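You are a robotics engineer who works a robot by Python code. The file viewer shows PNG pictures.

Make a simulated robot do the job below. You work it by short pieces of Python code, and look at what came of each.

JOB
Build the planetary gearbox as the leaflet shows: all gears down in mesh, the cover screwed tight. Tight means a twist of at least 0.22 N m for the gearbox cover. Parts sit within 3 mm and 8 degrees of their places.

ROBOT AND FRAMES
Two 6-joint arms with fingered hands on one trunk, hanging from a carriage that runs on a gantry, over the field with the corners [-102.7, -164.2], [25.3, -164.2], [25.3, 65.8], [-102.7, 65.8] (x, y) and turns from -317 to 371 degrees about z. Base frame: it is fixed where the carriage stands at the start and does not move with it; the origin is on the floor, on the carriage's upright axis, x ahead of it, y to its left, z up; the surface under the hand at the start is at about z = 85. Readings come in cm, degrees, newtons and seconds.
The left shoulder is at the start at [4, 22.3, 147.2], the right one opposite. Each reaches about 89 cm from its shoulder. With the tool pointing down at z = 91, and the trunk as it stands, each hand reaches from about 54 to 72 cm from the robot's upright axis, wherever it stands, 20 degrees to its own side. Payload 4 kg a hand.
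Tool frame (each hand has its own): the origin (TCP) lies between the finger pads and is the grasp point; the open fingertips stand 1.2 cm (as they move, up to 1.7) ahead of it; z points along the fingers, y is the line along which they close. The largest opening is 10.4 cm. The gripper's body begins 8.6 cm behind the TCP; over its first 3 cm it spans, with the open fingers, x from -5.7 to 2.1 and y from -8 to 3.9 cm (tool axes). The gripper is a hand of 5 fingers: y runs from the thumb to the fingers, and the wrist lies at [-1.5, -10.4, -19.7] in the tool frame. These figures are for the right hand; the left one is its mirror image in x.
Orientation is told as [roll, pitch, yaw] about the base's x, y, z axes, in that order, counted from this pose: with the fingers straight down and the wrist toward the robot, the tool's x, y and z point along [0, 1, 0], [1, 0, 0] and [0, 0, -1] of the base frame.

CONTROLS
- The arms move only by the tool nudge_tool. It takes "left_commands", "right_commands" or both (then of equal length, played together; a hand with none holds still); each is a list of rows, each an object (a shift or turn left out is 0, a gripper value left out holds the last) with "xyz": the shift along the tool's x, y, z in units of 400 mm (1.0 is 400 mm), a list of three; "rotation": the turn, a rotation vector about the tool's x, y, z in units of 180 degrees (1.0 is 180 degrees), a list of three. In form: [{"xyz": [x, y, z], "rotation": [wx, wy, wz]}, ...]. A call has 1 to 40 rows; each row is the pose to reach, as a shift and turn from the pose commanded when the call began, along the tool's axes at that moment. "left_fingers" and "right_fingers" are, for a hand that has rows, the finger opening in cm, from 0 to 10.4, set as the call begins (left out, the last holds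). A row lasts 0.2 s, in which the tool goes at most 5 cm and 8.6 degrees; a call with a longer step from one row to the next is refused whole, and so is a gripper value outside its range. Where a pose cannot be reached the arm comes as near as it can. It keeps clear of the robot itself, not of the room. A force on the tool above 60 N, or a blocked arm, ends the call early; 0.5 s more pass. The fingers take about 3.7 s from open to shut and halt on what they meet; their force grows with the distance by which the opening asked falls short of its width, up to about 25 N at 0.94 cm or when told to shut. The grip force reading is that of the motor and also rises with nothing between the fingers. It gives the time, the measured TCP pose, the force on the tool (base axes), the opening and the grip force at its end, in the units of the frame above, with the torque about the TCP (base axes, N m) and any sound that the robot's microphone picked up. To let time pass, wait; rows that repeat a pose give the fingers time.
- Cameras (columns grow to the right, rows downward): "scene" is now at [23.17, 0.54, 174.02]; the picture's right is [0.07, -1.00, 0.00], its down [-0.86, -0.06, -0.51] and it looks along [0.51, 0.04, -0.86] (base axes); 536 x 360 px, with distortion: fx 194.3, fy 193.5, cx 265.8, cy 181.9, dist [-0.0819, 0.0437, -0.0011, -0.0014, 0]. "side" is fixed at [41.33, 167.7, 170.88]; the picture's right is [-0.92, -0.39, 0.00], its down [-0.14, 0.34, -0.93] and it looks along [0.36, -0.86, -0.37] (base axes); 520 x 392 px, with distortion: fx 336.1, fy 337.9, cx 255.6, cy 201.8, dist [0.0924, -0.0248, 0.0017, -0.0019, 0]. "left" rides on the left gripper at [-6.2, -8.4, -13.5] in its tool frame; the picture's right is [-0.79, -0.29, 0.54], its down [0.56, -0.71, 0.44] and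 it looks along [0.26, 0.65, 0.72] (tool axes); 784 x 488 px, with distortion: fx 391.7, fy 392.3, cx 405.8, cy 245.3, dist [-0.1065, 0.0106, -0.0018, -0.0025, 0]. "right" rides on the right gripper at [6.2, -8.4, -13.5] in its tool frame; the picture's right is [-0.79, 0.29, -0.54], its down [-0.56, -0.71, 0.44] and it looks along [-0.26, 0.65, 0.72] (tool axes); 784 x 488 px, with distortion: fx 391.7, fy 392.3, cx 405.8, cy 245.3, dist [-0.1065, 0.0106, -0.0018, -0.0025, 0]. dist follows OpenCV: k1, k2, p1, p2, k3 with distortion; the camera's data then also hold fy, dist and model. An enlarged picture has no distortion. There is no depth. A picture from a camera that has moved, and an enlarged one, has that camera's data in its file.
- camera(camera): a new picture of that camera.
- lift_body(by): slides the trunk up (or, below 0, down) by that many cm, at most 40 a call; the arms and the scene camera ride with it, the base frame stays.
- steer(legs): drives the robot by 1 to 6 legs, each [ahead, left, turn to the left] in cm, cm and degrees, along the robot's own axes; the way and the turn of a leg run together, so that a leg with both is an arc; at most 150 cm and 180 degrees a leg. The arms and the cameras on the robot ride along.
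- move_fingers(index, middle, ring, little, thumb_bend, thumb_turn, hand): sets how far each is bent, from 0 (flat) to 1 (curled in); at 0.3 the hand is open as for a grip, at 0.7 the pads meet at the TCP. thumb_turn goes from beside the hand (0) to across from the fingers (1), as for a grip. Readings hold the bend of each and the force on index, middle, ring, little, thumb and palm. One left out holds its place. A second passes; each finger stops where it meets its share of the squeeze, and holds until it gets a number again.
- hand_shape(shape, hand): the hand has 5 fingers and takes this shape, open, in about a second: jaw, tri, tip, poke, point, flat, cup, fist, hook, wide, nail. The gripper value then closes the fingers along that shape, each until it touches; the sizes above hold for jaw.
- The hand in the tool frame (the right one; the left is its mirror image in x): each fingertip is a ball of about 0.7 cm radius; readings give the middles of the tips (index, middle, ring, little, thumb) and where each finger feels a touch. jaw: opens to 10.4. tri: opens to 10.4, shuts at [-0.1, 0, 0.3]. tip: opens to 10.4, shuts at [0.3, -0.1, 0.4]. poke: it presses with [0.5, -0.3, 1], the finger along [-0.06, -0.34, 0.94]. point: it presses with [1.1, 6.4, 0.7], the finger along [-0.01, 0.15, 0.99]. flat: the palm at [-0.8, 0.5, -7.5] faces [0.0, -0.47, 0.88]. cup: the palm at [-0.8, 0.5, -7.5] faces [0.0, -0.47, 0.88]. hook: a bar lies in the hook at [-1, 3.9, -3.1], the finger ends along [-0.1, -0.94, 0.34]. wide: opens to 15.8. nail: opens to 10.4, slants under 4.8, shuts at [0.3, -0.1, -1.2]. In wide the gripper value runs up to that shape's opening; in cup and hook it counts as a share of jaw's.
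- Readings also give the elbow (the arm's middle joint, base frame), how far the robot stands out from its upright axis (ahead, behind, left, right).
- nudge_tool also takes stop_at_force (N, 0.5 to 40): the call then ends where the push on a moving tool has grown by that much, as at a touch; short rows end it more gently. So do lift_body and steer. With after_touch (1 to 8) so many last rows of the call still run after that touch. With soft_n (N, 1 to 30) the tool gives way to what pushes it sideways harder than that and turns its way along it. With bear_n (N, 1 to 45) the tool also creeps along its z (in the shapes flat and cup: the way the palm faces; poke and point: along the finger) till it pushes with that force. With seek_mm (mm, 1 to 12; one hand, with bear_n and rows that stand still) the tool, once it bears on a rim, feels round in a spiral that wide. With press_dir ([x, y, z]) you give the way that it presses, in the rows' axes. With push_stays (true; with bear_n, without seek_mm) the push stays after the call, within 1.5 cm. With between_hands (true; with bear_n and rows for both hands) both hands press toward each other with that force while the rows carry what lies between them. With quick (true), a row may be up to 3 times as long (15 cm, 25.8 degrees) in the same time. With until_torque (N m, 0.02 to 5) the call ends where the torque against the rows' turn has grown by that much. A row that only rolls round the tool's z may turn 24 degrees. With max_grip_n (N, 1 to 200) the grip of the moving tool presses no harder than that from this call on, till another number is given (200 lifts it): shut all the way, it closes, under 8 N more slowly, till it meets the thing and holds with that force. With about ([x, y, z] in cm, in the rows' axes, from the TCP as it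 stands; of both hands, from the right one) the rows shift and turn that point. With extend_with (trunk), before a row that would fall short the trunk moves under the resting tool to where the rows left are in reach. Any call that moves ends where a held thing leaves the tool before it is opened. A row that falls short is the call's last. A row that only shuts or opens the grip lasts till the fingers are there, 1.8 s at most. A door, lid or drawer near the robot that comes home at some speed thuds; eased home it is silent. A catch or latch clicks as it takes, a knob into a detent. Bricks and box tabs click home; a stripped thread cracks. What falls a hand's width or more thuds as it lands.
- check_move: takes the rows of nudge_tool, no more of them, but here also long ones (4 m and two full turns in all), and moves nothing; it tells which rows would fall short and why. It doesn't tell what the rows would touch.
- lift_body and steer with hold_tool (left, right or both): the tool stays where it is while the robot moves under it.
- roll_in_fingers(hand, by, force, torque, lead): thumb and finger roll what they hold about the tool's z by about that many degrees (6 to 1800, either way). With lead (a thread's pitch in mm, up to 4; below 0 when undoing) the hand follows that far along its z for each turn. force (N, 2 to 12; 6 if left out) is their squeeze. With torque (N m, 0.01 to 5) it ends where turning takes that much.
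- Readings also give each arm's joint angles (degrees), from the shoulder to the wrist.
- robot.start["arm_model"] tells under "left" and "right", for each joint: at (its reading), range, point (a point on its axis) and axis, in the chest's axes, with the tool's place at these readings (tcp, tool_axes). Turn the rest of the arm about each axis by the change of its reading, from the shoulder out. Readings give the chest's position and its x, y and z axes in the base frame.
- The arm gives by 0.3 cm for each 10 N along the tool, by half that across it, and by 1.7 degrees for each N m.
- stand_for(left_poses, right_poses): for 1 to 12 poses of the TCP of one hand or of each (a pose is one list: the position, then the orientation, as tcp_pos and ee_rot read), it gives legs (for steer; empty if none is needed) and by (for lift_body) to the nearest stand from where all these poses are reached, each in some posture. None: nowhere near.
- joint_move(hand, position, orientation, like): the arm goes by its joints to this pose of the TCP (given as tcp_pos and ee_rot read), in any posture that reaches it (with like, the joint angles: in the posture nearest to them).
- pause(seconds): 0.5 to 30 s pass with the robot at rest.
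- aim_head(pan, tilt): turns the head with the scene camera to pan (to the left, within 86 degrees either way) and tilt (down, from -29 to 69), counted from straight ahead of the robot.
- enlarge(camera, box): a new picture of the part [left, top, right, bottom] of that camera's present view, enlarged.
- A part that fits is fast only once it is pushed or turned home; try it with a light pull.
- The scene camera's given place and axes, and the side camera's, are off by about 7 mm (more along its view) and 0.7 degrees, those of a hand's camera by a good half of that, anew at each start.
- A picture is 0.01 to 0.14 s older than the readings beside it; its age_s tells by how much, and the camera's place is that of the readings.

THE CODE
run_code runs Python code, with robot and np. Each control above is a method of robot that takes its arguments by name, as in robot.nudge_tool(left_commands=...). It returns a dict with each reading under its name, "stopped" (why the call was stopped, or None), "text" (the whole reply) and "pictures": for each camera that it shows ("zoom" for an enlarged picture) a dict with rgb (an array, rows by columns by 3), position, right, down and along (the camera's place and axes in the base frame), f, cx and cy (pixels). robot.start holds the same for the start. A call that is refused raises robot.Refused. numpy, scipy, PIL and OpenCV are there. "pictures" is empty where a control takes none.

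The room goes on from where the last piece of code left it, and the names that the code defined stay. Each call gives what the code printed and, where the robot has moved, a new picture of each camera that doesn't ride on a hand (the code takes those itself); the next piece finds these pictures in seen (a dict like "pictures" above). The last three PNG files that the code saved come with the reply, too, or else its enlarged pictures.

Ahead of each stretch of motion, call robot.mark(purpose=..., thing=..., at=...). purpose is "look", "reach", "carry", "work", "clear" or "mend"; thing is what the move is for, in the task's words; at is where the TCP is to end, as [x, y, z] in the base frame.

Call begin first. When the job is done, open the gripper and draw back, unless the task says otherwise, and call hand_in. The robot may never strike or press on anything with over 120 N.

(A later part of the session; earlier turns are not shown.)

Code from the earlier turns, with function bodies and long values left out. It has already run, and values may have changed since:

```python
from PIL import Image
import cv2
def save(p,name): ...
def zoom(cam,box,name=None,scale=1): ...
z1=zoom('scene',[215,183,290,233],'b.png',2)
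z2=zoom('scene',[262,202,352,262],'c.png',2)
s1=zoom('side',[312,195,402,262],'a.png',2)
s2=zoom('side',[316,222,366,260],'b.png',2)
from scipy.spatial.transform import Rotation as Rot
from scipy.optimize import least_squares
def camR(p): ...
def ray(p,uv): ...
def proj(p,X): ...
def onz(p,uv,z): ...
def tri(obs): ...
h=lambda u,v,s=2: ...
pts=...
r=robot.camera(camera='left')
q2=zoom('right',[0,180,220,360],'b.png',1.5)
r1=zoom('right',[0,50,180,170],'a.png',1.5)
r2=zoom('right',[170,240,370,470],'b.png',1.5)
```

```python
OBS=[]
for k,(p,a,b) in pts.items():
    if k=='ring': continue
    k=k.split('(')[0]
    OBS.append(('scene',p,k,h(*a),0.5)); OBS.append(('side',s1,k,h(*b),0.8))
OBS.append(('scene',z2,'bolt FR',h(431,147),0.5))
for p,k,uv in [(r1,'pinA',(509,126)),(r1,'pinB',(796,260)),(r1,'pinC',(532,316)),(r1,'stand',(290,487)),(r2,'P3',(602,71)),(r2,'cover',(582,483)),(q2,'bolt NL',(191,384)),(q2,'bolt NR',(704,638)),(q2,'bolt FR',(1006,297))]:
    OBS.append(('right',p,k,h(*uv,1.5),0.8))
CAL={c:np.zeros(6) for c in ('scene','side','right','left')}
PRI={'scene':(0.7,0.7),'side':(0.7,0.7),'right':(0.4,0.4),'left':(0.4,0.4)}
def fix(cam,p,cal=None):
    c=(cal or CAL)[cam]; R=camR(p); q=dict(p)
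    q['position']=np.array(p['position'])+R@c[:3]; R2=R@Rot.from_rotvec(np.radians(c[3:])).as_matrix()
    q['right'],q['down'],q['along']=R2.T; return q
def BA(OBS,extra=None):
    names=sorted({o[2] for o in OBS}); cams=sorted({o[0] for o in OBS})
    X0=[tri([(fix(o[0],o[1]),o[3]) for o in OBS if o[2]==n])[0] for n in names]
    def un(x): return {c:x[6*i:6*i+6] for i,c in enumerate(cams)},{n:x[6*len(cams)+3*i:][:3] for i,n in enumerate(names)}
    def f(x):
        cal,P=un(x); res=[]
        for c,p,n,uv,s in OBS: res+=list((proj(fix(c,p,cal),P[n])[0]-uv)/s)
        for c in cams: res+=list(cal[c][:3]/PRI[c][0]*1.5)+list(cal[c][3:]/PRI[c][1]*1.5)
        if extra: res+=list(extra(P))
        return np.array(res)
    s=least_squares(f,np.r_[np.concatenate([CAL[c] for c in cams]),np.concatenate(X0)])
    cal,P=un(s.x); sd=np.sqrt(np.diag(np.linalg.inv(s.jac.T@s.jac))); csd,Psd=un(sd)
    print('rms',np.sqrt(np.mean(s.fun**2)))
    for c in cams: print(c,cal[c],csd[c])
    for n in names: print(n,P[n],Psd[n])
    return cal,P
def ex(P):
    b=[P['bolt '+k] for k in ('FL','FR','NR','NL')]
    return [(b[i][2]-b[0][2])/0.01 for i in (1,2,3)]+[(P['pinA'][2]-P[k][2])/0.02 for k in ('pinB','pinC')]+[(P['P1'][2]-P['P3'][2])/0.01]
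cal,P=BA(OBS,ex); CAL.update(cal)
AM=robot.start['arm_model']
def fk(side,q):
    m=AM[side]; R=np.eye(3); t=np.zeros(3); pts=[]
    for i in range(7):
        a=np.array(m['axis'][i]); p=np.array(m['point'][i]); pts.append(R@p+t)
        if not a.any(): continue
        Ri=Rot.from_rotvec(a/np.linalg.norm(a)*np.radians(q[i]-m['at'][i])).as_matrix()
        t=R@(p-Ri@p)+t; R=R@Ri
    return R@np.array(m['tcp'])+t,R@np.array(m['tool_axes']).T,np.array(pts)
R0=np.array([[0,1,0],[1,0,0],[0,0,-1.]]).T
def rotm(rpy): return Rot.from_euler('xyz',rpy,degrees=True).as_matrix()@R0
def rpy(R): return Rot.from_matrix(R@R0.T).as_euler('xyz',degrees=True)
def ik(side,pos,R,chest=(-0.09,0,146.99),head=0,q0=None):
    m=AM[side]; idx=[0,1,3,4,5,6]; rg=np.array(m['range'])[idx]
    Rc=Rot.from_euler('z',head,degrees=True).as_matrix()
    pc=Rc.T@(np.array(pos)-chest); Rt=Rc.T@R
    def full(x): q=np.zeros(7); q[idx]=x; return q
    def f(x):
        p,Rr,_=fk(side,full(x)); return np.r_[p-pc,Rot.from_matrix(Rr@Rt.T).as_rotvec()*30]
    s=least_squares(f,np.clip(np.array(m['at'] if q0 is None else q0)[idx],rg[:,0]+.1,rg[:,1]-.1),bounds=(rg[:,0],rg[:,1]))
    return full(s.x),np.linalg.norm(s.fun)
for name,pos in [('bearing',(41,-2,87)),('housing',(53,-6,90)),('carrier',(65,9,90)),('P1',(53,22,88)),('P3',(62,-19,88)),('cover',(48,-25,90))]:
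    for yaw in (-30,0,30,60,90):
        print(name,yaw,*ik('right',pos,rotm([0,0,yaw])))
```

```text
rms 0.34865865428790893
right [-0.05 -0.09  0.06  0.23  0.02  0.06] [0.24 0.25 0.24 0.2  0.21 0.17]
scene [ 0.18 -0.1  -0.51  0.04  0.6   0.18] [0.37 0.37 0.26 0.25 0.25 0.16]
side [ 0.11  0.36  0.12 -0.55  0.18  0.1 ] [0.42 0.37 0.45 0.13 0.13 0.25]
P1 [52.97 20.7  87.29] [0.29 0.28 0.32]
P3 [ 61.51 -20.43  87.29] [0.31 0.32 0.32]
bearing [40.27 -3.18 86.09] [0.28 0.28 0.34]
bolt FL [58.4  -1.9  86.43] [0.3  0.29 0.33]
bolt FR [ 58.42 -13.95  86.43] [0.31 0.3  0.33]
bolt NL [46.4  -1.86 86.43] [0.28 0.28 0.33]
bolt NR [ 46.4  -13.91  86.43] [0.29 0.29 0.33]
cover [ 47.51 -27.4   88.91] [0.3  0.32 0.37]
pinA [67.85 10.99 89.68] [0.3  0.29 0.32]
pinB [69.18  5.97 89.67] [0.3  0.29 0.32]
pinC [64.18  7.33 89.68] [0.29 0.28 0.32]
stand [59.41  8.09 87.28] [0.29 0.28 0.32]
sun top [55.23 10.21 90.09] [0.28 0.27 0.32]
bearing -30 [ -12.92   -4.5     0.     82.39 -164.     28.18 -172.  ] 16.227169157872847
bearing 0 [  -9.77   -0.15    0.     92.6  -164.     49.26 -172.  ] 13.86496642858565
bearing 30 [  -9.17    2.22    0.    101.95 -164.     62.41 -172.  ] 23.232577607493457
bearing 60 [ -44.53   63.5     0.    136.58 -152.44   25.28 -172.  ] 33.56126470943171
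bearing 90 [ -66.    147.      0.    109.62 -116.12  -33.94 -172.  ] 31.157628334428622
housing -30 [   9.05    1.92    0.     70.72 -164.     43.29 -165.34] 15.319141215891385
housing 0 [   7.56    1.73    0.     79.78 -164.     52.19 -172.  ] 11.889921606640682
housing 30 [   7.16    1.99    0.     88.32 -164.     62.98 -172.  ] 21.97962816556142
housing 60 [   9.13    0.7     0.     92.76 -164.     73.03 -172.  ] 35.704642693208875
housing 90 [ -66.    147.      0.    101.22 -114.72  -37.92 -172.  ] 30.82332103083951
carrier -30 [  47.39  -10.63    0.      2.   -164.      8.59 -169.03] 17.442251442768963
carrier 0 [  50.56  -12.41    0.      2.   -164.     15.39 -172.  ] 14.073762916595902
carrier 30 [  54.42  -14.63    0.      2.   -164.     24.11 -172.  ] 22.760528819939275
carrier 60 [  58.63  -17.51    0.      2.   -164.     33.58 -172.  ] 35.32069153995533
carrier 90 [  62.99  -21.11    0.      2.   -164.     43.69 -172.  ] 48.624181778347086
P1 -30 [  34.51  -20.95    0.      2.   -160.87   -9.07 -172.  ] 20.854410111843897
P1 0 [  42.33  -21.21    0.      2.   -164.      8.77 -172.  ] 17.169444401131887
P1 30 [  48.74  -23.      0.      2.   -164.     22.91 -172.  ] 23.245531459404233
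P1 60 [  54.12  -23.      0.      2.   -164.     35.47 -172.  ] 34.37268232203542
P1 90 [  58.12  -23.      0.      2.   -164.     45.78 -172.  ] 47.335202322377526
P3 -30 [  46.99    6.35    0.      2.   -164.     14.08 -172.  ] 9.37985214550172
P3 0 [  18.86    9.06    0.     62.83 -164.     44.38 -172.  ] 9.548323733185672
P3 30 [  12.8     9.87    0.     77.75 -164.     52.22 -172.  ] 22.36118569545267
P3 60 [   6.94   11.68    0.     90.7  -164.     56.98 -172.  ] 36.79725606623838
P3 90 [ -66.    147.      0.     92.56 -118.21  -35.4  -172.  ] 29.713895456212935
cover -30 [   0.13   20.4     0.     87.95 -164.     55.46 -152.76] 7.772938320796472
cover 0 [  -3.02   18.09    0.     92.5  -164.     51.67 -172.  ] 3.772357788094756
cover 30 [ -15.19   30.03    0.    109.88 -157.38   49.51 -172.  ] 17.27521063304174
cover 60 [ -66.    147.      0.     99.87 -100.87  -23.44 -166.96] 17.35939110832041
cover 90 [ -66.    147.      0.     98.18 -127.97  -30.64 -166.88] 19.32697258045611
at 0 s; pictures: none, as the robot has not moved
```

```python
qN=[20,20,0,90,20,-60,0]
T=[('bearing',(40.3,-3.2,86)),('housing',(52.4,-7.9,90)),('carrier',(64.2,7.3,88.5)),('P1',(53,20.7,87)),('P3',(61.5,-20.4,87)),('cover',(47.5,-27.4,88))]
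for ch in [(0,0,147),(0,0,132),(0,12,132),(-4,12,127)]:
  print('chest',ch)
  for name,pos in T:
    for yaw in ((-60,-30,0,30,60,90,120) if name=='housing' else (0,30)):
        q,e=ik('right',pos,rotm([0,0,yaw]),chest=ch,q0=qN); print('  ',name,yaw,q.round(0),round(e,2))
# shelf corners
zs=zoom('scene',[225,140,365,215],'a.png',2)
print(onz(fix('scene',zs),h(0,0),100))
```

```text
chest (0, 0, 147)
   bearing 0 [ -7. -23.   0.  78. -19. -35.   1.] 6.43
   bearing 30 [ -7. -23.   0.  87.   3. -50. -41.] 2.63
   housing -60 [ 24. -23.   0.  38. -62. -65.  96.] 3.93
   housing -30 [ 13. -23.   0.  58. -54. -48.  58.] 2.89
   housing 0 [  8. -23.   0.  72. -28. -45.   9.] 0.72
   housing 30 [ 11. -18.   0.  77.   1. -56. -32.] 0.0
   housing 60 [ 18. -12.   0.  72.  21. -70. -62.] 0.0
   housing 90 [ 30.  -9.   0.  55.  29. -83. -89.] 0.0
   housing 120 [  51.  -10.    0.   16.   28.  -82. -119.] 0.35
   carrier 0 [ 44. -23.   0.   2. -77. -20.  78.] 4.14
   carrier 30 [ 48. -23.   0.   7.  -8. -20. -11.] 3.44
   P1 0 [  34.  -23.    0.    2. -136.  -12.  135.] 10.96
   P1 30 [  45.  -23.    0.    2.  155.   10. -172.] 5.9
   P3 0 [ 26.  -7.   0.  48. -11. -37.   7.] 0.0
   P3 30 [ 31.  -1.   0.  46.  23. -46. -41.] 0.0
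   cover 0 [ -1.   1.   0.  88.   1. -50.  -0.] 0.0
   cover 30 [  2.   9.   0.  87.  29. -58. -36.] 0.0
chest (0, 0, 132)
   bearing 0 [ -6. -23.   0. 110.  -5. -70. -11.] 11.48
   bearing 30 [ -5. -23.   0. 113.   7. -80. -38.] 7.21
   housing -60 [ 27. -23.   0.  68. -48. -86.  68.] 9.53
   housing -30 [ 18. -23.   0.  85. -35. -75.  31.] 8.37
   housing 0 [ 14. -23.   0.  96. -17. -74.  -3.] 5.17
   housing 30 [ 14. -23.   0. 100.  -3. -82. -31.] 1.06
   housing 60 [ 20. -17.   0.  96.  15. -95. -53.] 0.0
   housing 90 [  29.  -13.    0.   84.   27. -108.  -75.] 0.0
   housing 120 [  40.  -13.    0.   64.   27. -115. -101.] 1.31
   carrier 0 [ 62. -23.   0.   2. -24. -34.  33.] 8.99
   carrier 30 [ 48. -23.   0.  36.   1. -53. -18.] 5.46
   P1 0 [ 59. -23.   0.   2.   8. -32.   6.] 22.28
   P1 30 [ 60. -23.   0.   2.  34. -34. -41.] 17.32
   P3 0 [ 23.  -9.   0.  81. -10. -67.   2.] 0.0
   P3 30 [ 27.  -2.   0.  80.  16. -74. -30.] 0.0
   cover 0 [  1.   1.   0. 113.   1. -77.   0.] 0.0
   cover 30 [  3.  13.   0. 113.  29. -81. -22.] 0.0
chest (0, 12, 132)
   bearing 0 [-10. -23.   0. 118. -14. -71. -12.] 2.52
   bearing 30 [ -8. -18.   0. 121.   4. -82. -37.] 0.0
   housing -60 [ 17. -23.   0.  85. -55. -84.  60.] 0.45
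   housing -30 [ 11. -22.   0.  97. -39. -75.  27.] 0.0
   housing 0 [ 10. -14.   0. 105. -13. -78.  -4.] 0.0
   housing 30 [ 13.  -4.   0. 106.  14. -86. -27.] 0.0
   housing 60 [ 19.   4.   0.  99.  35. -96. -50.] 0.0
   housing 90 [  28.    5.    0.   86.   44. -110.  -75.] 0.0
   housing 120 [  43.    1.    0.   58.   37. -115. -108.] 3.38
   carrier 0 [ 33. -23.   0.  61. -25. -60.  12.] 1.95
   carrier 30 [ 33. -20.   0.  66.  -3. -67. -24.] 0.0
   P1 0 [ 26. -23.   0.  65.  -8. -61.   4.] 15.57
   P1 30 [ 25. -23.   0.  71.   7. -68. -29.] 11.26
   P3 0 [ 24.   7.   0.  81.   8. -68.  -1.] 0.0
   P3 30 [ 28.  14.   0.  76.  33. -73. -34.] 0.0
   cover 0 [ -2.  28.   0. 110.  23. -69.  10.] 0.0
   cover 30 [  1.  37.   0. 105.  51. -68. -22.] 0.0
chest (-4, 12, 127)
   bearing 0 [ -0. -23.   0. 118. -16. -80. -11.] 2.53
   bearing 30 [  2. -18.   0. 121.   2. -91. -34.] 0.0
   housing -60 [ 26. -23.   0.  82. -54. -89.  58.] 0.0
   housing -30 [ 21. -20.   0.  94. -38. -81.  26.] 0.0
   housing 0 [ 20. -13.   0. 101. -13. -84.  -3.] 0.0
   housing 30 [ 22.  -3.   0. 102.  14. -91. -25.] 0.0
   housing 60 [  29.    3.    0.   94.   35. -100.  -47.] 0.0
   housing 90 [  38.    4.    0.   80.   44. -112.  -73.] 0.0
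   housing 120 [  57.    1.    0.   40.   35. -115. -110.] 2.98
   carrier 0 [ 41. -23.   0.  56. -25. -63.  14.] 0.98
   carrier 30 [ 43. -19.   0.  59.  -1. -69. -21.] 0.0
   P1 0 [ 37. -23.   0.  59.  -9. -66.   8.] 14.93
   P1 30 [ 35. -23.   0.  66.   6. -72. -24.] 10.65
   P3 0 [ 33.   7.   0.  76.   7. -72.  -2.] 0.0
   P3 30 [ 38.  13.   0.  70.  31. -77. -34.] 0.0
   cover 0 [  8.  27.   0. 108.  24. -77.   8.] 0.0
   cover 30 [ 11.  36.   0. 103.  51. -77. -21.] 0.0
[ 98.31  26.7  100.  ]
at 0 s; pictures: a.png
```

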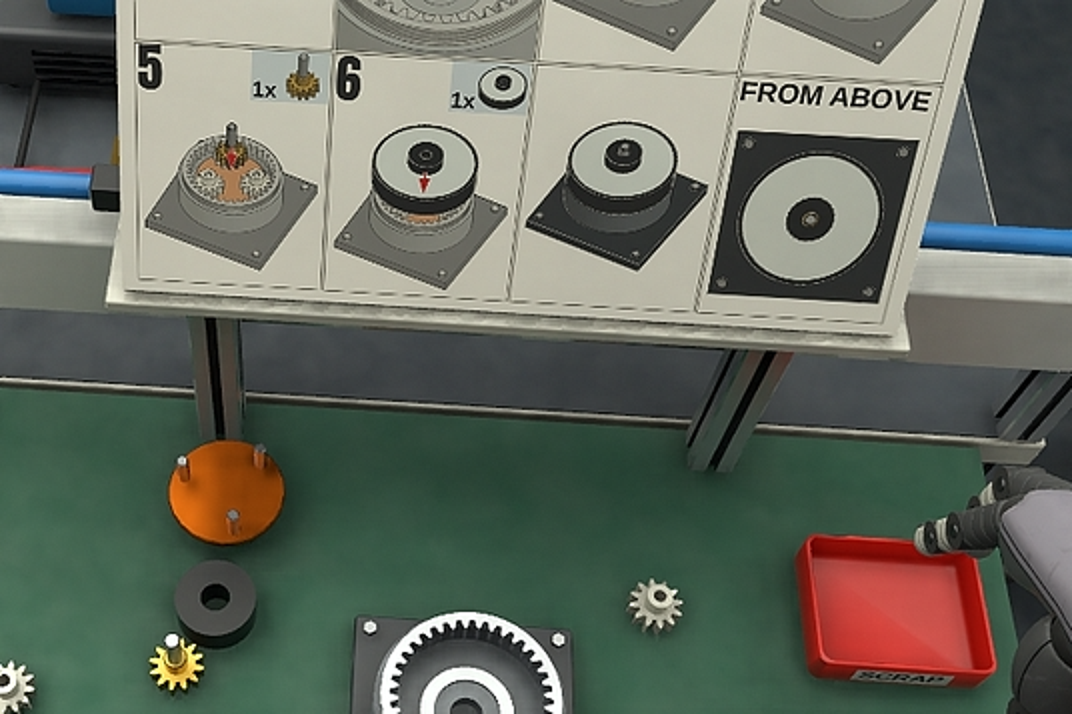

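```python
from scipy.ndimage import map_coordinates, gaussian_filter
from PIL import ImageDraw
print('shelf corner',tri([(fix('scene',zs),h(107,303)),(fix('side',q if isinstance(q,dict) else zoom('side',[280,120,400,262])),h(457,468))]))
print('post',onz(fix('scene',zs),h(705,471),84.9))
def look(cam,X,half,name=None,scale=1,full=None):
    """enlarged picture around 3D point X, half width in cm"""
    p=full or robot.camera(camera=cam)['pictures'][cam]; pf=fix(cam,p); H,W=p['rgb'].shape[:2]
    u,v=proj(pf,X)[0]; dep=(np.array(X)-pf['position'])@pf['along']; w=half*p['f']/dep; hh=w*H/W
    u=np.clip(u,w,W-w); v=np.clip(v,hh,H-hh)
    z=zoom(cam,[int(max(0,u-w)),int(max(0,v-hh)),int(min(W,np.ceil(u+w))),int(min(H,np.ceil(v+hh)))],name,scale); z['cam']=cam
    return z
def F(p): return fix(p['cam'],p)
def circ(c,r,a0=0,a1=360,n=72,R=None):
    a=np.radians(np.linspace(a0,a1,n,endpoint=(a1-a0<360))); v=np.c_[np.cos(a),np.sin(a),0*a]*r
    return np.array(c)+(v if R is None else v@R.T)
def overlay(p,curves,name,scale=2,dots=None):
    im=Image.fromarray(p['rgb'].astype(np.uint8)); im=im.resize((int(im.width*scale),int(im.height*scale)),Image.BICUBIC); d=ImageDraw.Draw(im)
    cols=['red','cyan','yellow','magenta','lime','blue','orange']
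    for i,c in enumerate(curves):
        for u,v in (proj(F(p),c)+.5)*scale-.5: d.ellipse([u-1,v-1,u+1,v+1],fill=cols[i%7])
    if dots is not None:
        for u,v in (np.array(dots)+.5)*scale-.5: d.ellipse([u-1,v-1,u+1,v+1],fill='blue')
    im.save(name)
Hc=np.mean([P['bolt '+k] for k in ('FL','FR','NR','NL')],0); print(Hc)
REF={}
PARTS={'housing':(np.r_[Hc[:2],88.5],11),'bearing':(P['bearing'],7),'P1':(P['P1'],7),'P2':((46.5,9,87),7),'P3':(P['P3'],7),'sun':((55.2,10.2,87),7),'carrier':((67,8.1,88),8),'cover':(P['cover']-[0,0,2],11)}
for k,(X,hf) in PARTS.items():
    REF[k]=[look('scene',X,hf),look('side',X,hf)]
for k in ('housing','P3','carrier','cover'): REF[k].append(look('right',PARTS[k][0],PARTS[k][1]))
cs=[circ([*Hc[:2],91.3],5.1),circ([*Hc[:2],87.7],2.85),circ([*Hc[:2],87.7],2.02),circ([*Hc[:2],87.3],1.0)]
for p,n in zip(REF['housing'],'abc'): overlay(p,cs,n+'.png',2 if n!='c' else 1.5)
for ch in [(2,27,147),(2,27,132)]: print(ik('left',robot.start['left_tcp_pos'],rotm([0,0,0]),chest=ch))
```

```text
shelf corner (array([ 67.76,  14.05, 107.52]), [0.23, 0.23])
post [ 72.18 -24.63  84.9 ]
[52.4  -7.9  86.43]
(array([  28.4 ,   21.8 ,    0.  ,  127.91,   24.9 , -115.  ,   15.2 ]), np.float64(1.1203620682392494))
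(array([  43.43,   44.93,    0.  ,  130.71,   59.  , -115.  ,   35.25]), np.float64(5.722225241571999))
at 0 s; pictures: a.png, b.png, c.png
```

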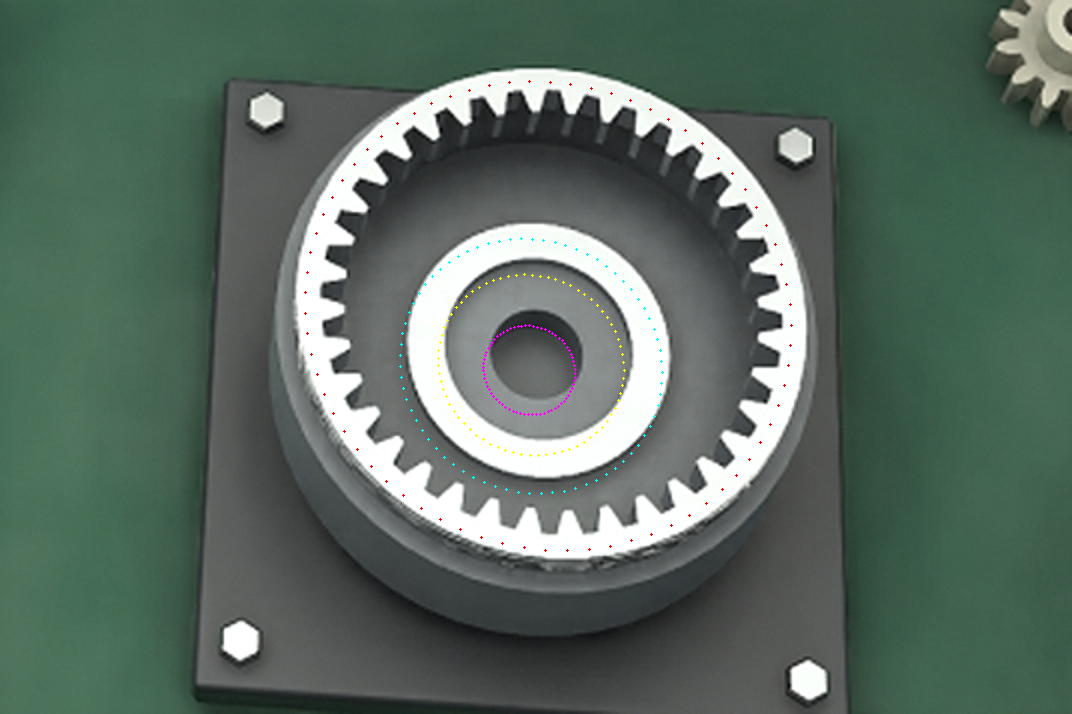

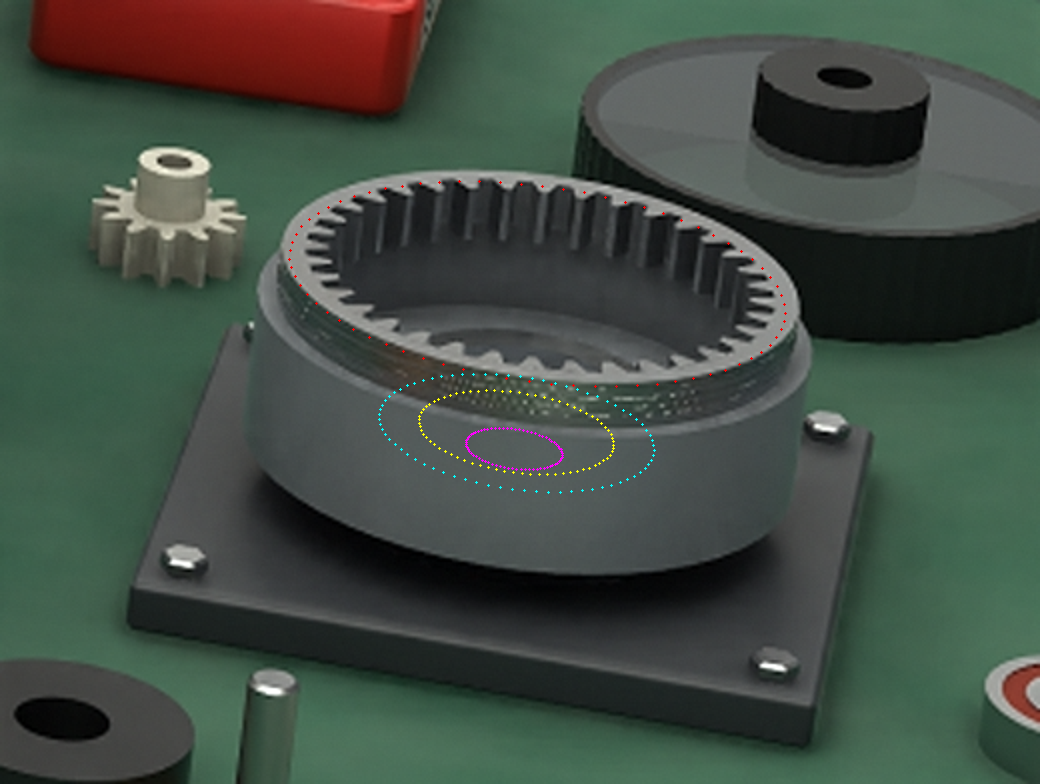

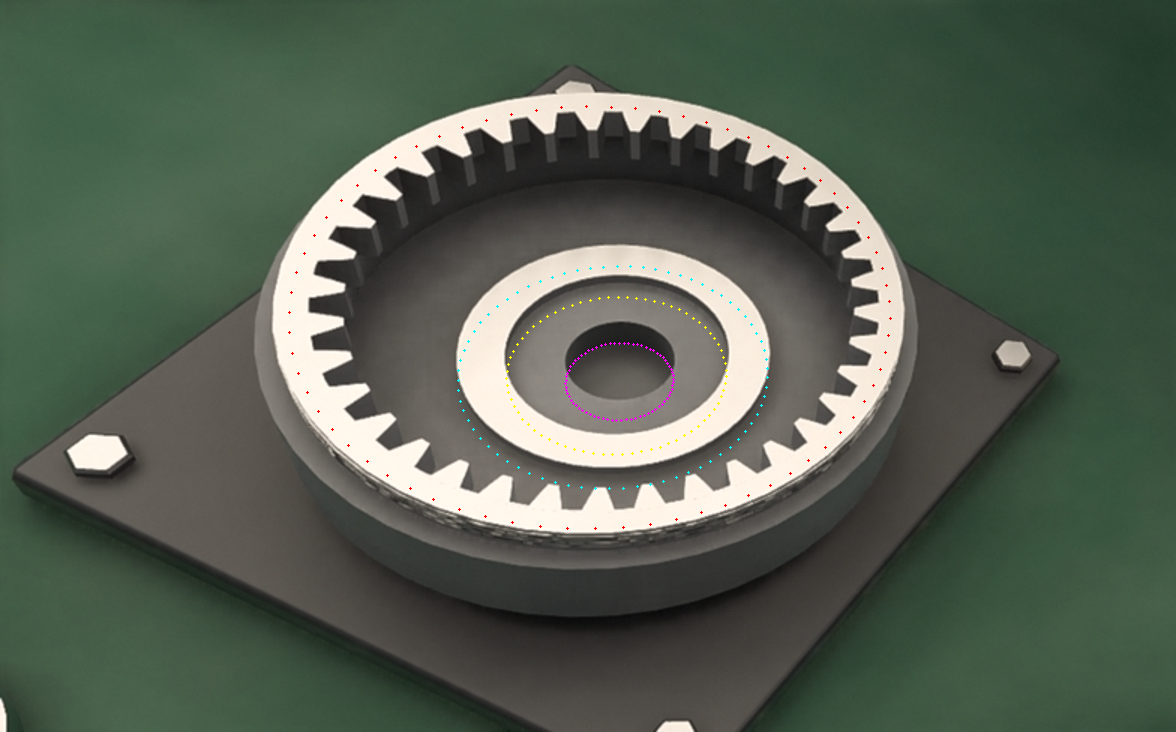

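```python
def edges(p,c,r,a0=0,a1=360,w=5,pol=0,n=90,R=None,thr=4,ch=None):
    """edge points near the projected circle. pol=+1: brighter outward, -1: darker outward"""
    g=p['rgb'].astype(float); g=g.mean(2) if ch is None else g@np.array(ch,float); g=gaussian_filter(g,0.8)
    pf=F(p); X=circ(c,r,a0,a1,n,R); uv=proj(pf,X); t=proj(pf,circ(c,r,a0+.5,a1+.5,n,R))-uv; out=proj(pf,circ(c,r*1.02,a0,a1,n,R))-uv
    nn=np.c_[t[:,1],-t[:,0]]; nn/=np.linalg.norm(nn,axis=1)[:,None]; nn*=np.sign((nn*out).sum(1))[:,None]
    s=np.arange(-w,w+.01,.25); E=[]
    for u,m in zip(uv,nn):
        L=u+s[:,None]*m
        if L.min()<1 or L[:,0].max()>g.shape[1]-2 or L[:,1].max()>g.shape[0]-2: continue
        d=np.gradient(map_coordinates(g,[L[:,1],L[:,0]],order=3,prefilter=False),s); d=np.abs(d) if pol==0 else d*pol
        i=d.argmax()
        if d[i]>thr and 0<i<len(s)-1:
            E.append(u+m*(s[i]+.25*.5*(d[i-1]-d[i+1])/(d[i-1]-2*d[i]+d[i+1]-1e-9)))
    return np.array(E).reshape(-1,2)
def backp(pf,E,c,nrm=(0,0,1)):
    d=np.c_[(E[:,0]-pf['cx'])/pf['f'],(E[:,1]-pf['cy'])/pf['f'],np.ones(len(E))]@camR(pf).T; o=np.array(pf['position']); nrm=np.array(nrm,float)
    return o+d*(((np.array(c)-o)@nrm)/(d@nrm))[:,None]
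def cres(pf,E,c,r,nrm=(0,0,1)):
    """approx. pixel distance of edge points from the circle"""
    f=lambda E:np.linalg.norm(backp(pf,E,c,nrm)-c,axis=1)-r
    a=f(E); return a/np.hypot(f(E+[1,0])-a,f(E+[0,1])-a)
def fitc(views,c,r,free=(0,1,2,3),ws=(8,4,2.5),verbose=True,**kw):
    x=np.r_[c,r].astype(float); free=list(free)
    for w in ws:
        Es=[]
        for v in views:
            p,o=(v if isinstance(v,tuple) else (v,{})); Es.append((p,edges(p,x[:3],x[3],w=w,**{**kw,**o})))
        Fs=[(F(p),E) for p,E in Es if len(E)]
        def f(y):
            xx=x.copy(); xx[free]=y; return np.concatenate([cres(pf,E,xx[:3],xx[3]) for pf,E in Fs])
        s=least_squares(f,x[free],loss='cauchy',f_scale=0.5*max(1,w/4)); x[free]=s.x
    if verbose: print('  fit',x.round(3).tolist(),'n',[len(E) for p,E in Es],'med',np.median(np.abs(s.fun)).round(2))
    return x,Es
hs,hd,hr=REF['housing']
CIR={}
CIR['ringtop']=fitc([(hs,dict(a0=-90,a1=70)),(hd,dict(a0=-160,a1=-10)),(hr,dict(a0=-40,a1=120))],[52.4,-7.9,91.45],5.3,pol=-1,ws=(4,2.5))
CIR['seat_o']=fitc([hs,hr],[52.4,-7.9,88.8],2.82,pol=-1)
CIR['seat_i']=fitc([hs,hr],[52.4,-7.9,88.8],2.02,pol=1)
CIR['hole']=fitc([(hs,dict(a0=-90,a1=60)),(hr,dict(a0=-40,a1=120))],[52.4,-7.9,88.4],1.0,pol=1,free=(2,3),ws=(4,2.5))
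bs,bd=REF['bearing']
CIR['bear_o']=fitc([bs,(bd,dict(a0=-170,a1=-10))],P['bearing'],2.0,pol=-1,ws=(4,2.5))
CIR['bear_i']=fitc([bs,bd],P['bearing'],.85,pol=1,ws=(4,2.5))
cs_,cd,cr=REF['carrier']
cc=np.mean([P['pinA'],P['pinB'],P['pinC']],0)
overlay(cd,[circ(cc-[0,0,2.2],3.8),circ(cc-[0,0,2.7],3.8),circ(cc-[0,0,4.8],.85)],'a.png')
overlay(REF['P1'][1],[circ(P['P1'],.8),circ(P['P1']-[0,0,1.2],.8),circ(P['P1']-[0,0,1.2],1.75),circ(P['P1']-[0,0,2.4],1.75)],'b.png')
overlay(REF['cover'][1],[circ(P['cover'],1.9),circ(P['cover']-[0,0,1.4],1.9),circ(P['cover']-[0,0,1.4],5.75),circ(P['cover']-[0,0,4],5.75)],'c.png')
```

```text
fit [52.408, -7.914, 91.48, 5.356] n [90, 90, 89] med 0.38
  fit [52.395, -7.929, 88.955, 2.809] n [90, 90] med 0.31
  fit [52.393, -7.93, 88.957, 2.01] n [90, 90] med 0.34
  fit [52.4, -7.9, 88.562, 0.965] n [90, 90] med 0.44
  fit [40.245, -3.201, 86.04, 2.014] n [90, 90] med 0.17
  fit [40.243, -3.202, 86.051, 0.844] n [90, 90] med 0.22
at 0 s; pictures: a.png, b.png, c.png
```

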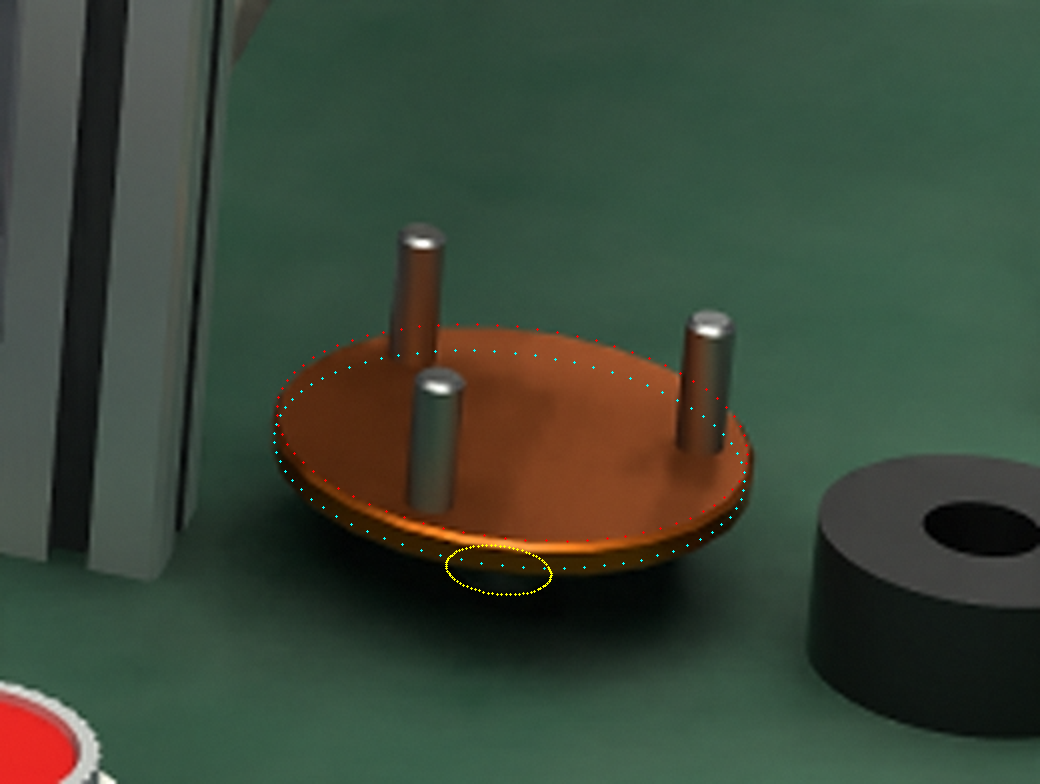

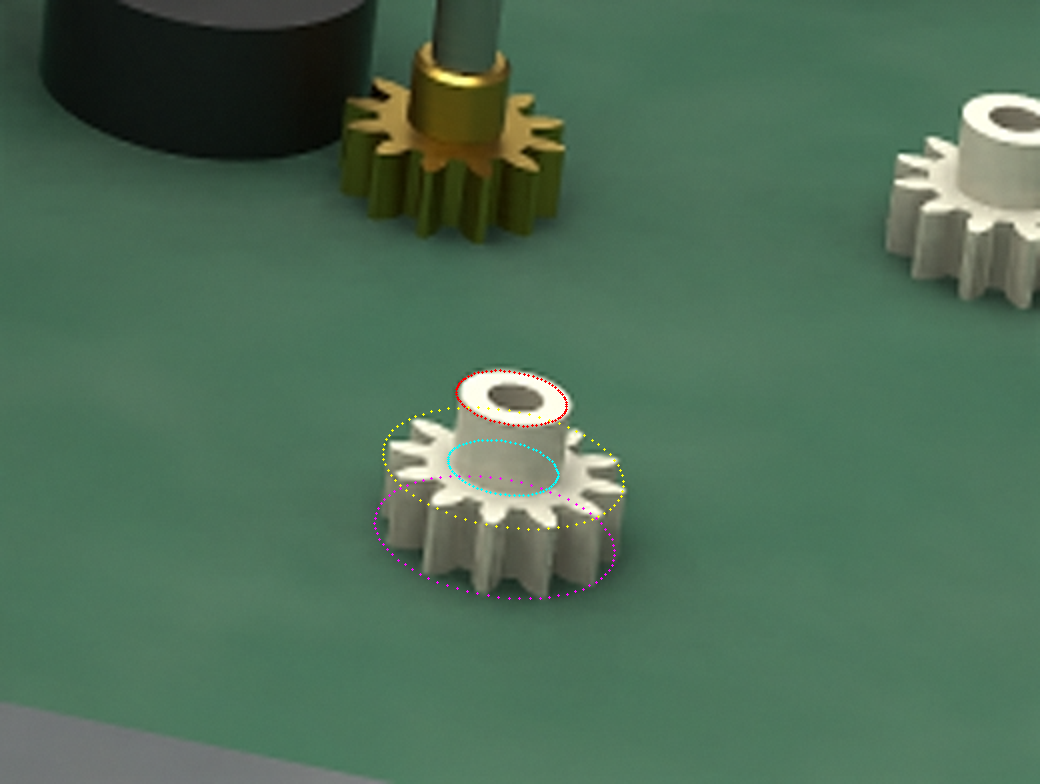

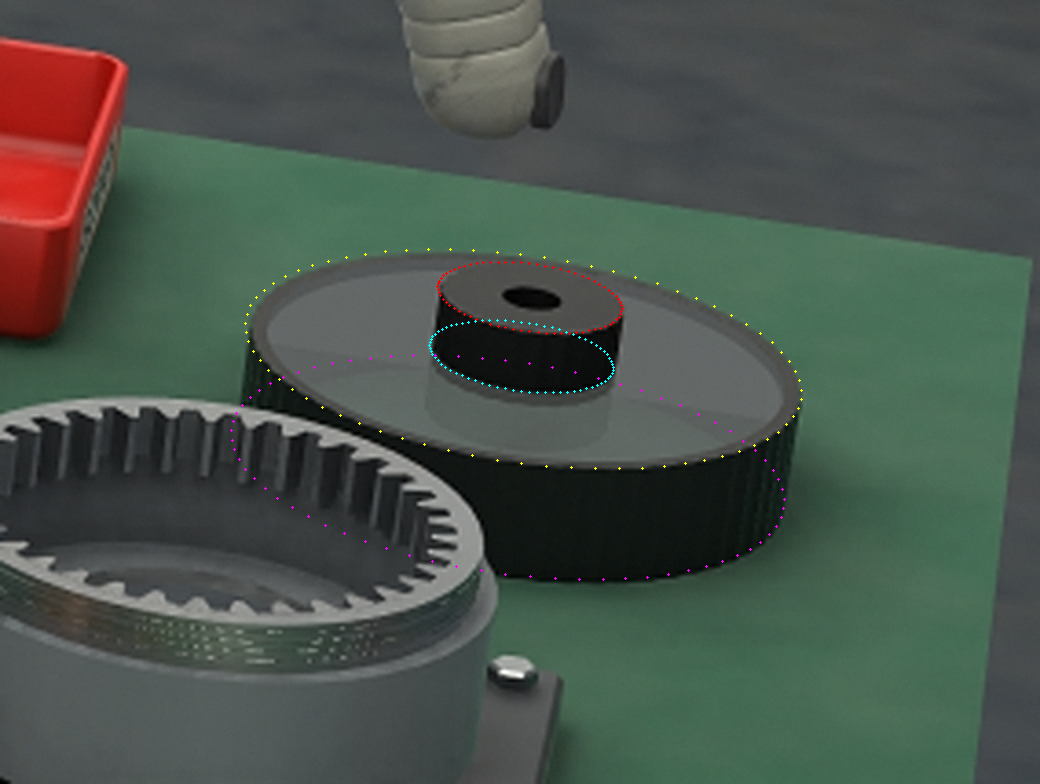

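```python
for ch,hd_ in [((0,14,135),22),((-2,12,135),25)]:
  print('chest',ch,hd_)
  for name,pos in T+[('P2',(46.5,9,87)),('sun',(55.2,10.2,89)),('high',(40.3,-3.2,100))]:
    for yaw in ((-60,-30,0,30,60,90,120) if name=='housing' else (0,20,50)):
        qq,e=ik('right',pos,rotm([0,0,yaw]),chest=ch,head=hd_,q0=qN); print('  ',name,yaw,qq.round(0),round(e,2))
```

```text
chest (0, 14, 135) 22
   bearing 0 [-29.   1.   0. 126. -14. -63.  25.] 0.0
   bearing 20 [-32.  12.   0. 128.   4. -59.  11.] 0.0
   bearing 50 [-33.  31.   0. 128.  33. -55. -12.] 0.0
   housing -60 [  1.   5.   0. 104. -32. -98.  75.] 0.0
   housing -30 [ -7.  11.   0. 114. -19. -84.  54.] 0.0
   housing 0 [-15.  25.   0. 119.   4. -71.  35.] 0.0
   housing 30 [-19.  41.   0. 119.  31. -57.  13.] 0.0
   housing 60 [-16.  51.   0. 113.  63. -55. -25.] 0.0
   housing 90 [ -3.  48.   0. 103.  80. -76. -61.] 0.0
   housing 120 [  10.   39.    0.   93.   78. -103.  -88.] 0.0
   carrier 0 [ 16.  -1.   0.  87. -15. -69.  23.] 0.0
   carrier 20 [ 15.   4.   0.  90.   3. -69.   2.] 0.0
   carrier 50 [ 19.  12.   0.  88.  30. -74. -28.] 0.0
   P1 0 [  8. -23.   0.  88. -36. -63.  25.] 2.14
   P1 20 [  6. -23.   0.  94. -23. -63.   0.] 0.08
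   P1 50 [  9. -15.   0.  98.   3. -74. -30.] 0.0
   P3 0 [-10.  44.   0.  95.  24. -51.  33.] 0.0
   P3 20 [-10.  50.   0.  93.  46. -45.   6.] 0.0
   P3 50 [ -2.  53.   0.  83.  78. -54. -43.] 0.0
   cover 0 [-62.  79.   0.  99. -25. -24. 122.] 2.84
   cover 20 [-55.  75.   0.  91. -22.  -2.  98.] 3.53
   cover 50 [-51.  92.   0.  87. 164. -22. -94.] 2.32
   P2 0 [-10. -20.   0. 112. -30. -65.  16.] 0.0
   P2 20 [-10. -13.   0. 117. -11. -69.  -4.] 0.0
   P2 50 [ -8.  -0.   0. 119.  17. -77. -27.] 0.0
   sun 0 [  5. -12.   0. 102. -25. -71.  20.] 0.0
   sun 20 [  4.  -6.   0. 106.  -7. -73.   0.] 0.0
   sun 50 [  6.   4.   0. 106.  21. -79. -25.] 0.0
   high 0 [-16.  -3.   0. 144. -16. -93.  15.] 1.95
   high 20 [-23.  21.   0. 144.   9. -84.  19.] 3.47
   high 50 [-46.  75.   0. 144.  21. -43.  40.] 2.06
chest (-2, 12, 135) 25
   bearing 0 [-27.   1.   0. 124. -16. -64.  28.] 0.0
   bearing 20 [-30.  12.   0. 127.   2. -60.  14.] 0.0
   bearing 50 [-31.  30.   0. 127.  31. -55.  -9.] 0.0
   housing -60 [   3.    6.    0.  102.  -31. -100.   78.] 0.0
   housing -30 [ -6.  13.   0. 112. -18. -85.  57.] 0.0
   housing 0 [-14.  26.   0. 117.   3. -71.  38.] 0.0
   housing 30 [-19.  42.   0. 117.  30. -57.  16.] 0.0
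   housing 60 [-15.  52.   0. 112.  63. -54. -22.] 0.0
   housing 90 [ -3.  49.   0. 102.  81. -74. -59.] 0.0
   housing 120 [  11.   40.    0.   91.   78. -102.  -87.] 0.0
   carrier 0 [ 18.   1.   0.  84. -15. -68.  26.] 0.0
   carrier 20 [ 17.   6.   0.  87.   3. -67.   5.] 0.0
   carrier 50 [ 20.  14.   0.  85.  30. -72. -27.] 0.0
   P1 0 [ 10. -23.   0.  85. -40. -63.  30.] 0.33
   P1 20 [  9. -20.   0.  91. -23. -64.   5.] 0.0
   P1 50 [ 12. -12.   0.  94.   4. -73. -26.] 0.0
   P3 0 [-10.  45.   0.  94.  24. -51.  36.] 0.0
   P3 20 [-11.  51.   0.  92.  45. -44.   9.] 0.0
   P3 50 [ -3.  54.   0.  82.  79. -52. -41.] 0.0
   cover 0 [-63.  79.   0. 100. -23. -26. 122.] 2.9
   cover 20 [-56.  75.   0.  91. -27.  -4. 106.] 3.71
   cover 50 [-51.  91.   0.  87. 164. -20. -92.] 2.69
   P2 0 [ -7. -18.   0. 110. -30. -66.  20.] 0.0
   P2 20 [ -8. -11.   0. 114. -12. -69.   0.] 0.0
   P2 50 [ -6.   2.   0. 116.  16. -76. -23.] 0.0
   sun 0 [  7. -10.   0.  99. -25. -72.  24.] 0.0
   sun 20 [  6.  -4.   0. 103.  -7. -72.   4.] 0.0
   sun 50 [  8.   6.   0. 104.  21. -77. -22.] 0.0
   high 0 [-15.  -1.   0. 144. -16. -94.  19.] 1.02
   high 20 [-21.  21.   0. 144.   8. -86.  21.] 2.63
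   high 50 [-43.  73.   0. 144.  23. -47.  39.] 1.68
at 0 s; pictures: none, as the robot has not moved
```

```python
TT=T+[('P2',(46.5,9,87)),('high',(40.3,-3.2,98)),('highH',(52.4,-7.9,102)),('highC',(47.5,-27.4,101))]
for ch,hd_ in [((-6,16,135),18),((-8,15,134),20),((-8,18,135),16)]:
  print('chest',ch,hd_)
  for name,pos in TT:
    for yaw in ((-60,-20,20,90) if name in('housing','cover') else (20,)):
        qq,e=ik('right',pos,rotm([0,0,yaw]),chest=ch,head=hd_,q0=qN); print('  ',name,yaw,qq.round(0),round(e,2))
  print('left front',Rot.from_euler('z',hd_,degrees=True).apply([59,59.5,0])+ch)
```

```text
chest (-6, 16, 135) 18
   bearing 20 [-19.  16.   0. 120.  11. -63.   7.] 0.0
   housing -60 [ 13.   5.   0.  90. -31. -93.  73.] 0.0
   housing -20 [  3.  14.   0. 103.  -9. -77.  41.] 0.0
   housing 20 [ -1.  30.   0. 106.  26. -66.   7.] 0.0
   housing 90 [ 18.  35.   0.  83.  70. -91. -72.] 0.0
   carrier 20 [ 28.   4.   0.  72.   6. -63.  -4.] 0.0
   P1 20 [ 16. -18.   0.  83. -18. -62.   0.] 0.0
   P3 20 [ 14.  39.   0.  73.  46. -55. -16.] 0.0
   cover -60 [-10.  39.   0.  98.   1. -83.  87.] 0.0
   cover -20 [-28.  56.   0. 102.  15. -50.  68.] 0.0
   cover 20 [-36.  72.   0.  98.  54. -20.  17.] 0.0
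   cover 90 [  9.  55.   0.  65.  92. -87. -95.] 0.0
   P2 20 [  0.  -8.   0. 107.  -5. -70.  -4.] 0.0
   high 20 [-15.  27.   0. 138.  18. -82.  18.] 0.0
   highH 20 [  3.  42.   0. 120.  35. -79.  18.] 0.0
   highC 20 [-28.  88.   0.  99.  79. -32.  10.] 7.22
left front [ 31.73  90.82 135.  ]
chest (-8, 15, 134) 20
   bearing 20 [-17.  18.   0. 120.  11. -65.  10.] 0.0
   housing -60 [ 15.   7.   0.  88. -29. -95.  74.] 0.0
   housing -20 [  5.  16.   0. 102.  -8. -79.  42.] 0.0
   housing 20 [  0.  31.   0. 105.  27. -67.   9.] 0.0
   housing 90 [ 19.  37.   0.  81.  71. -91. -71.] 0.0
   carrier 20 [ 31.   6.   0.  69.   6. -63.  -2.] 0.0
   P1 20 [ 19. -16.   0.  81. -17. -64.   3.] 0.0
   P3 20 [ 16.  40.   0.  71.  47. -55. -14.] 0.0
   cover -60 [ -9.  41.   0.  98.   3. -85.  88.] 0.0
   cover -20 [-28.  59.   0. 102.  17. -50.  72.] 0.0
   cover 20 [-40.  76.   0.  97.  50. -16.  27.] 0.0
   cover 90 [  9.  57.   0.  64.  93. -87. -94.] 0.0
   P2 20 [  3.  -6.   0. 106.  -5. -71.  -2.] 0.0
   high 20 [-13.  30.   0. 137.  19. -83.  22.] 0.0
   highH 20 [  5.  44.   0. 118.  36. -80.  20.] 0.0
   highC 20 [-26.  88.   0.  97.  82. -34.   9.] 7.45
left front [ 27.09  91.09 134.  ]
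chest (-8, 18, 135) 16
   bearing 20 [-15.  18.   0. 116.  15. -64.   5.] 0.0
   housing -60 [ 17.   6.   0.  84. -30. -90.  72.] 0.0
   housing -20 [  8.  15.   0.  97.  -7. -75.  38.] 0.0
   housing 20 [  5.  28.   0. 100.  29. -66.   1.] 0.0
   housing 90 [ 26.  32.   0.  73.  66. -95. -78.] 0.0
   carrier 20 [ 33.   4.   0.  64.   8. -60.  -7.] 0.0
   P1 20 [ 19. -16.   0.  79. -15. -62.  -1.] 0.0
   P3 20 [ 25.  35.   0.  61.  46. -56. -25.] 0.0
   cover -60 [ -2.  36.   0.  91.   0. -81.  80.] 0.0
   cover -20 [-17.  51.   0.  96.  19. -52.  55.] 0.0
   cover 20 [-20.  63.   0.  92.  65. -34.  -4.] 0.0
   cover 90 [  26.   49.    0.   49.   79.  -95. -104.] 0.0
   P2 20 [  4.  -5.   0. 103.  -2. -70.  -5.] 0.0
   high 20 [-11.  30.   0. 133.  22. -81.  17.] 0.0
   highH 20 [  9.  38.   0. 114.  36. -81.  11.] 0.0
   highC 20 [-26.  89.   0.  97.  85. -30.   3.] 4.32
left front [ 32.31  91.46 135.  ]
at 0 s; pictures: none, as the robot has not moved
```

```python
ST=robot.start
def show(r,full=False):
    global ST; ST=r
    print('t',r['time_s'],'stop:',r['stopped'],'| tcp',r['right_tcp_pos'],r['right_ee_rot'],'F',r['right_wrist_force'],'T',r['right_torque'],'gap',r['right_finger_gap'],'ff',r['right_finger forces'])
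    if full: print(r['text'])
    else:
        for l in r['text'].split('\n'):
            if not l.startswith(('left_','right_tcp','right_ee','right_wrist','right_torque','right_finger','right_grasp','right_shape','right_bend','right_joint','right_elbow','trunk travel','robot x','stands out','chest','head pan','time_s')): print('   >',l)
    return r
robot.mark(purpose='reach',thing='bearing',at=[45.2,4.9,116.8])
r=show(robot.steer(legs=[[-4.4,16.9,18]]),True)
def ikc(pos,R,q0=None): return ik('right',pos,R,chest=np.array(ST['chest position']),head=ST['robot x, y, heading'][2],q0=ST['right_joint angles'] if q0 is None else q0)
qT,e=ikc([40.3,-3.2,111],rotm([0,0,20]),qN); print(qT,e)
Rc=np.array(ST['chest axes']).T
for s in np.linspace(0,1,11):
    p_,R_,_=fk('right',np.array(ST['right_joint angles'])*(1-s)+qT*s); print((Rc@p_+ST['chest position']).round(1))
```

```text
t 1.7 stop: None | tcp [45.3, 5.17, 116.79] [0.0, -0.1, 18.1] F [0.0, 0.2, -0.2] T [0.01, -0.01, 0.0] gap 10.35 ff [0.0, 0.0, 0.0, 0.0, 0.0, 0.1]
time_s: 1.7
left_tcp_pos: [23.64, 88.82, 128.4]
left_ee_rot: [0.0, 0.0, 18.0]
left_wrist_force: [0.5, 0.3, -0.6]
left_torque: [0.01, 0.0, -0.03]
left_finger_gap: 10.37
left_grasp_force: 0.0
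left_shape: jaw
left_bend: [0.3, 0.3, 0.3, 0.3, 0.3, 0.98]
left_finger forces: [0.1, 0.0, 0.0, 0.0, 0.0, 0.1]
left_fingertips: [[-1.13, 5.83, 0.35], [0.96, 5.93, 0.39], [3.15, 5.91, 0.01], [5.56, 5.51, -1.75], [0.04, -5.96, 0.18]]
left_joint angles: [24.2, 66.1, 0.0, 93.4, 65.4, -78.6, 3.1]
left_elbow: [-12.18, 71.1, 135.78]
right_tcp_pos: [45.3, 5.17, 116.79]
right_ee_rot: [0.0, -0.1, 18.1]
right_wrist_force: [0.0, 0.2, -0.2]
right_torque: [0.01, -0.01, 0.0]
right_finger_gap: 10.35
right_grasp_force: 0.0
right_shape: jaw
right_bend: [0.3, 0.3, 0.3, 0.3, 0.3, 0.98]
right_finger forces: [0.0, 0.0, 0.0, 0.0, 0.0, 0.1]
right_fingertips: [[1.15, 5.8, 0.32], [-1.04, 5.92, 0.4], [-3.11, 5.93, 0.05], [-5.57, 5.45, -1.8], [0.04, -5.93, 0.24]]
right_joint angles: [12.4, 36.0, 0.0, 122.8, -147.7, 92.9, -161.4]
right_elbow: [18.51, -20.24, 120.58]
trunk travel left (down, up): [-64.5, 15.5]
robot x, y, heading: [-7.08, 15.99, 17.9]
stands out: [59.3, 9.4, 65.9, 50.1]
chest position: [-7.02, 16.17, 147.26]
chest axes: [[0.9507, 0.3101, 0.0], [-0.3101, 0.9507, 0.0002], [0.0001, -0.0002, 1.0]]
head pan, tilt: [4.2, 59.1]
[-13.1   28.94   0.   137.05  19.39 -83.15  19.08] 4.87479111360153e-14
[ 45.3   5.1 116.9]
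[ 42.3  14.2 122. ]
[ 38.8  19.5 130.7]
[ 37.   19.5 140.9]
[ 38.5  14.5 149.1]
[ 42.9   6.9 152.3]
[ 48.5  -0.6 149.3]
[ 52.5  -5.6 140.8]
[ 52.8  -7.1 129.6]
[ 48.5  -5.7 118.9]
[ 40.4  -3.1 111. ]
at 2 s; pictures: scene, side
```

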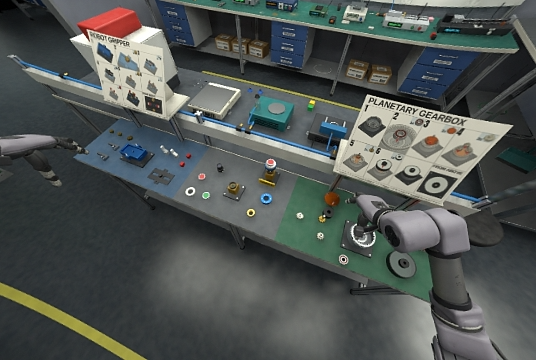

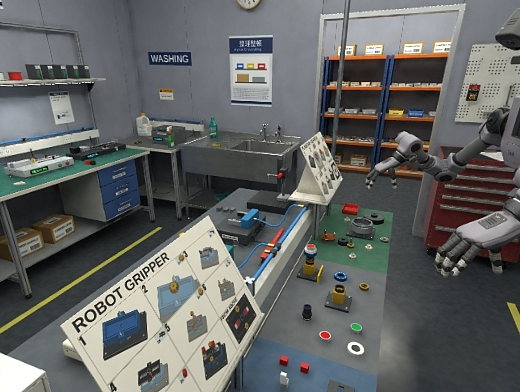

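```python
def visible(full,cam,X,m=12):
    pf=fix(cam,full); H,W=full['rgb'].shape[:2]; c=(np.array(X)-pf['position'])@camR(pf)
    if c[2]<=0 or np.hypot(*c[:2])/c[2]>1.5: return False
    u,v=proj(pf,X)[0]; return m<u<W-m and m<v<H-m
SHOTS=[]
def survey(cam,keys=None):
    r=robot.camera(camera=cam); full=r['pictures'][cam]; full['cam']=cam; out={'full':full}
    for k,(X,hf) in PARTS.items():
        if (keys is None or k in keys) and visible(full,cam,X):
            out[k]=look(cam,X,hf if cam!='right' or hf>7 else 4.5,full=full)
    SHOTS.append(out); print(len(SHOTS)-1,cam,list(out)); return out
def mosaic(ps,name,w=520,cols=3):
    ims=[Image.fromarray(p['rgb'].astype(np.uint8)) if isinstance(p,dict) else p for p in ps]; ims=[i.resize((w,int(i.height*w/i.width)),Image.LANCZOS) for i in ims]
    hh=max(i.height for i in ims); M=Image.new('RGB',(w*min(cols,len(ims)),hh*((len(ims)+cols-1)//cols)))
    for k,i in enumerate(ims): M.paste(i,(k%cols*w,k//cols*hh))
    M.save(name)
o=survey('right'); mosaic(list(o.values()),'a.png')
o=survey('scene')
robot.mark(purpose='reach',thing='bearing',at=[40.3,-3.2,110])
try:
    r=show(robot.joint_move(hand='right',position=[40.3,-3.2,110],orientation=[0,0,20],like=[float(v) for v in qT])); print(r['right_joint angles'])
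except robot.Refused as e: print('refused',e)
```

```text
0 right ['full', 'housing', 'P1', 'P2', 'P3', 'sun', 'carrier']
1 scene ['full', 'housing', 'bearing', 'P1', 'P2', 'P3', 'sun', 'carrier', 'cover']
t 7.2 stop: None | tcp [40.16, -3.22, 109.98] [-0.4, 0.1, 20.1] F [-1.1, 0.7, -0.3] T [-0.02, 0.0, 0.03] gap 10.36 ff [0.0, 0.0, 0.0, 0.1, 0.0, 0.0]
[-13.9, 28.3, 0.0, 136.2, 18.5, -81.9, 18.3]
at 7 s; pictures: scene, side, a.png
```

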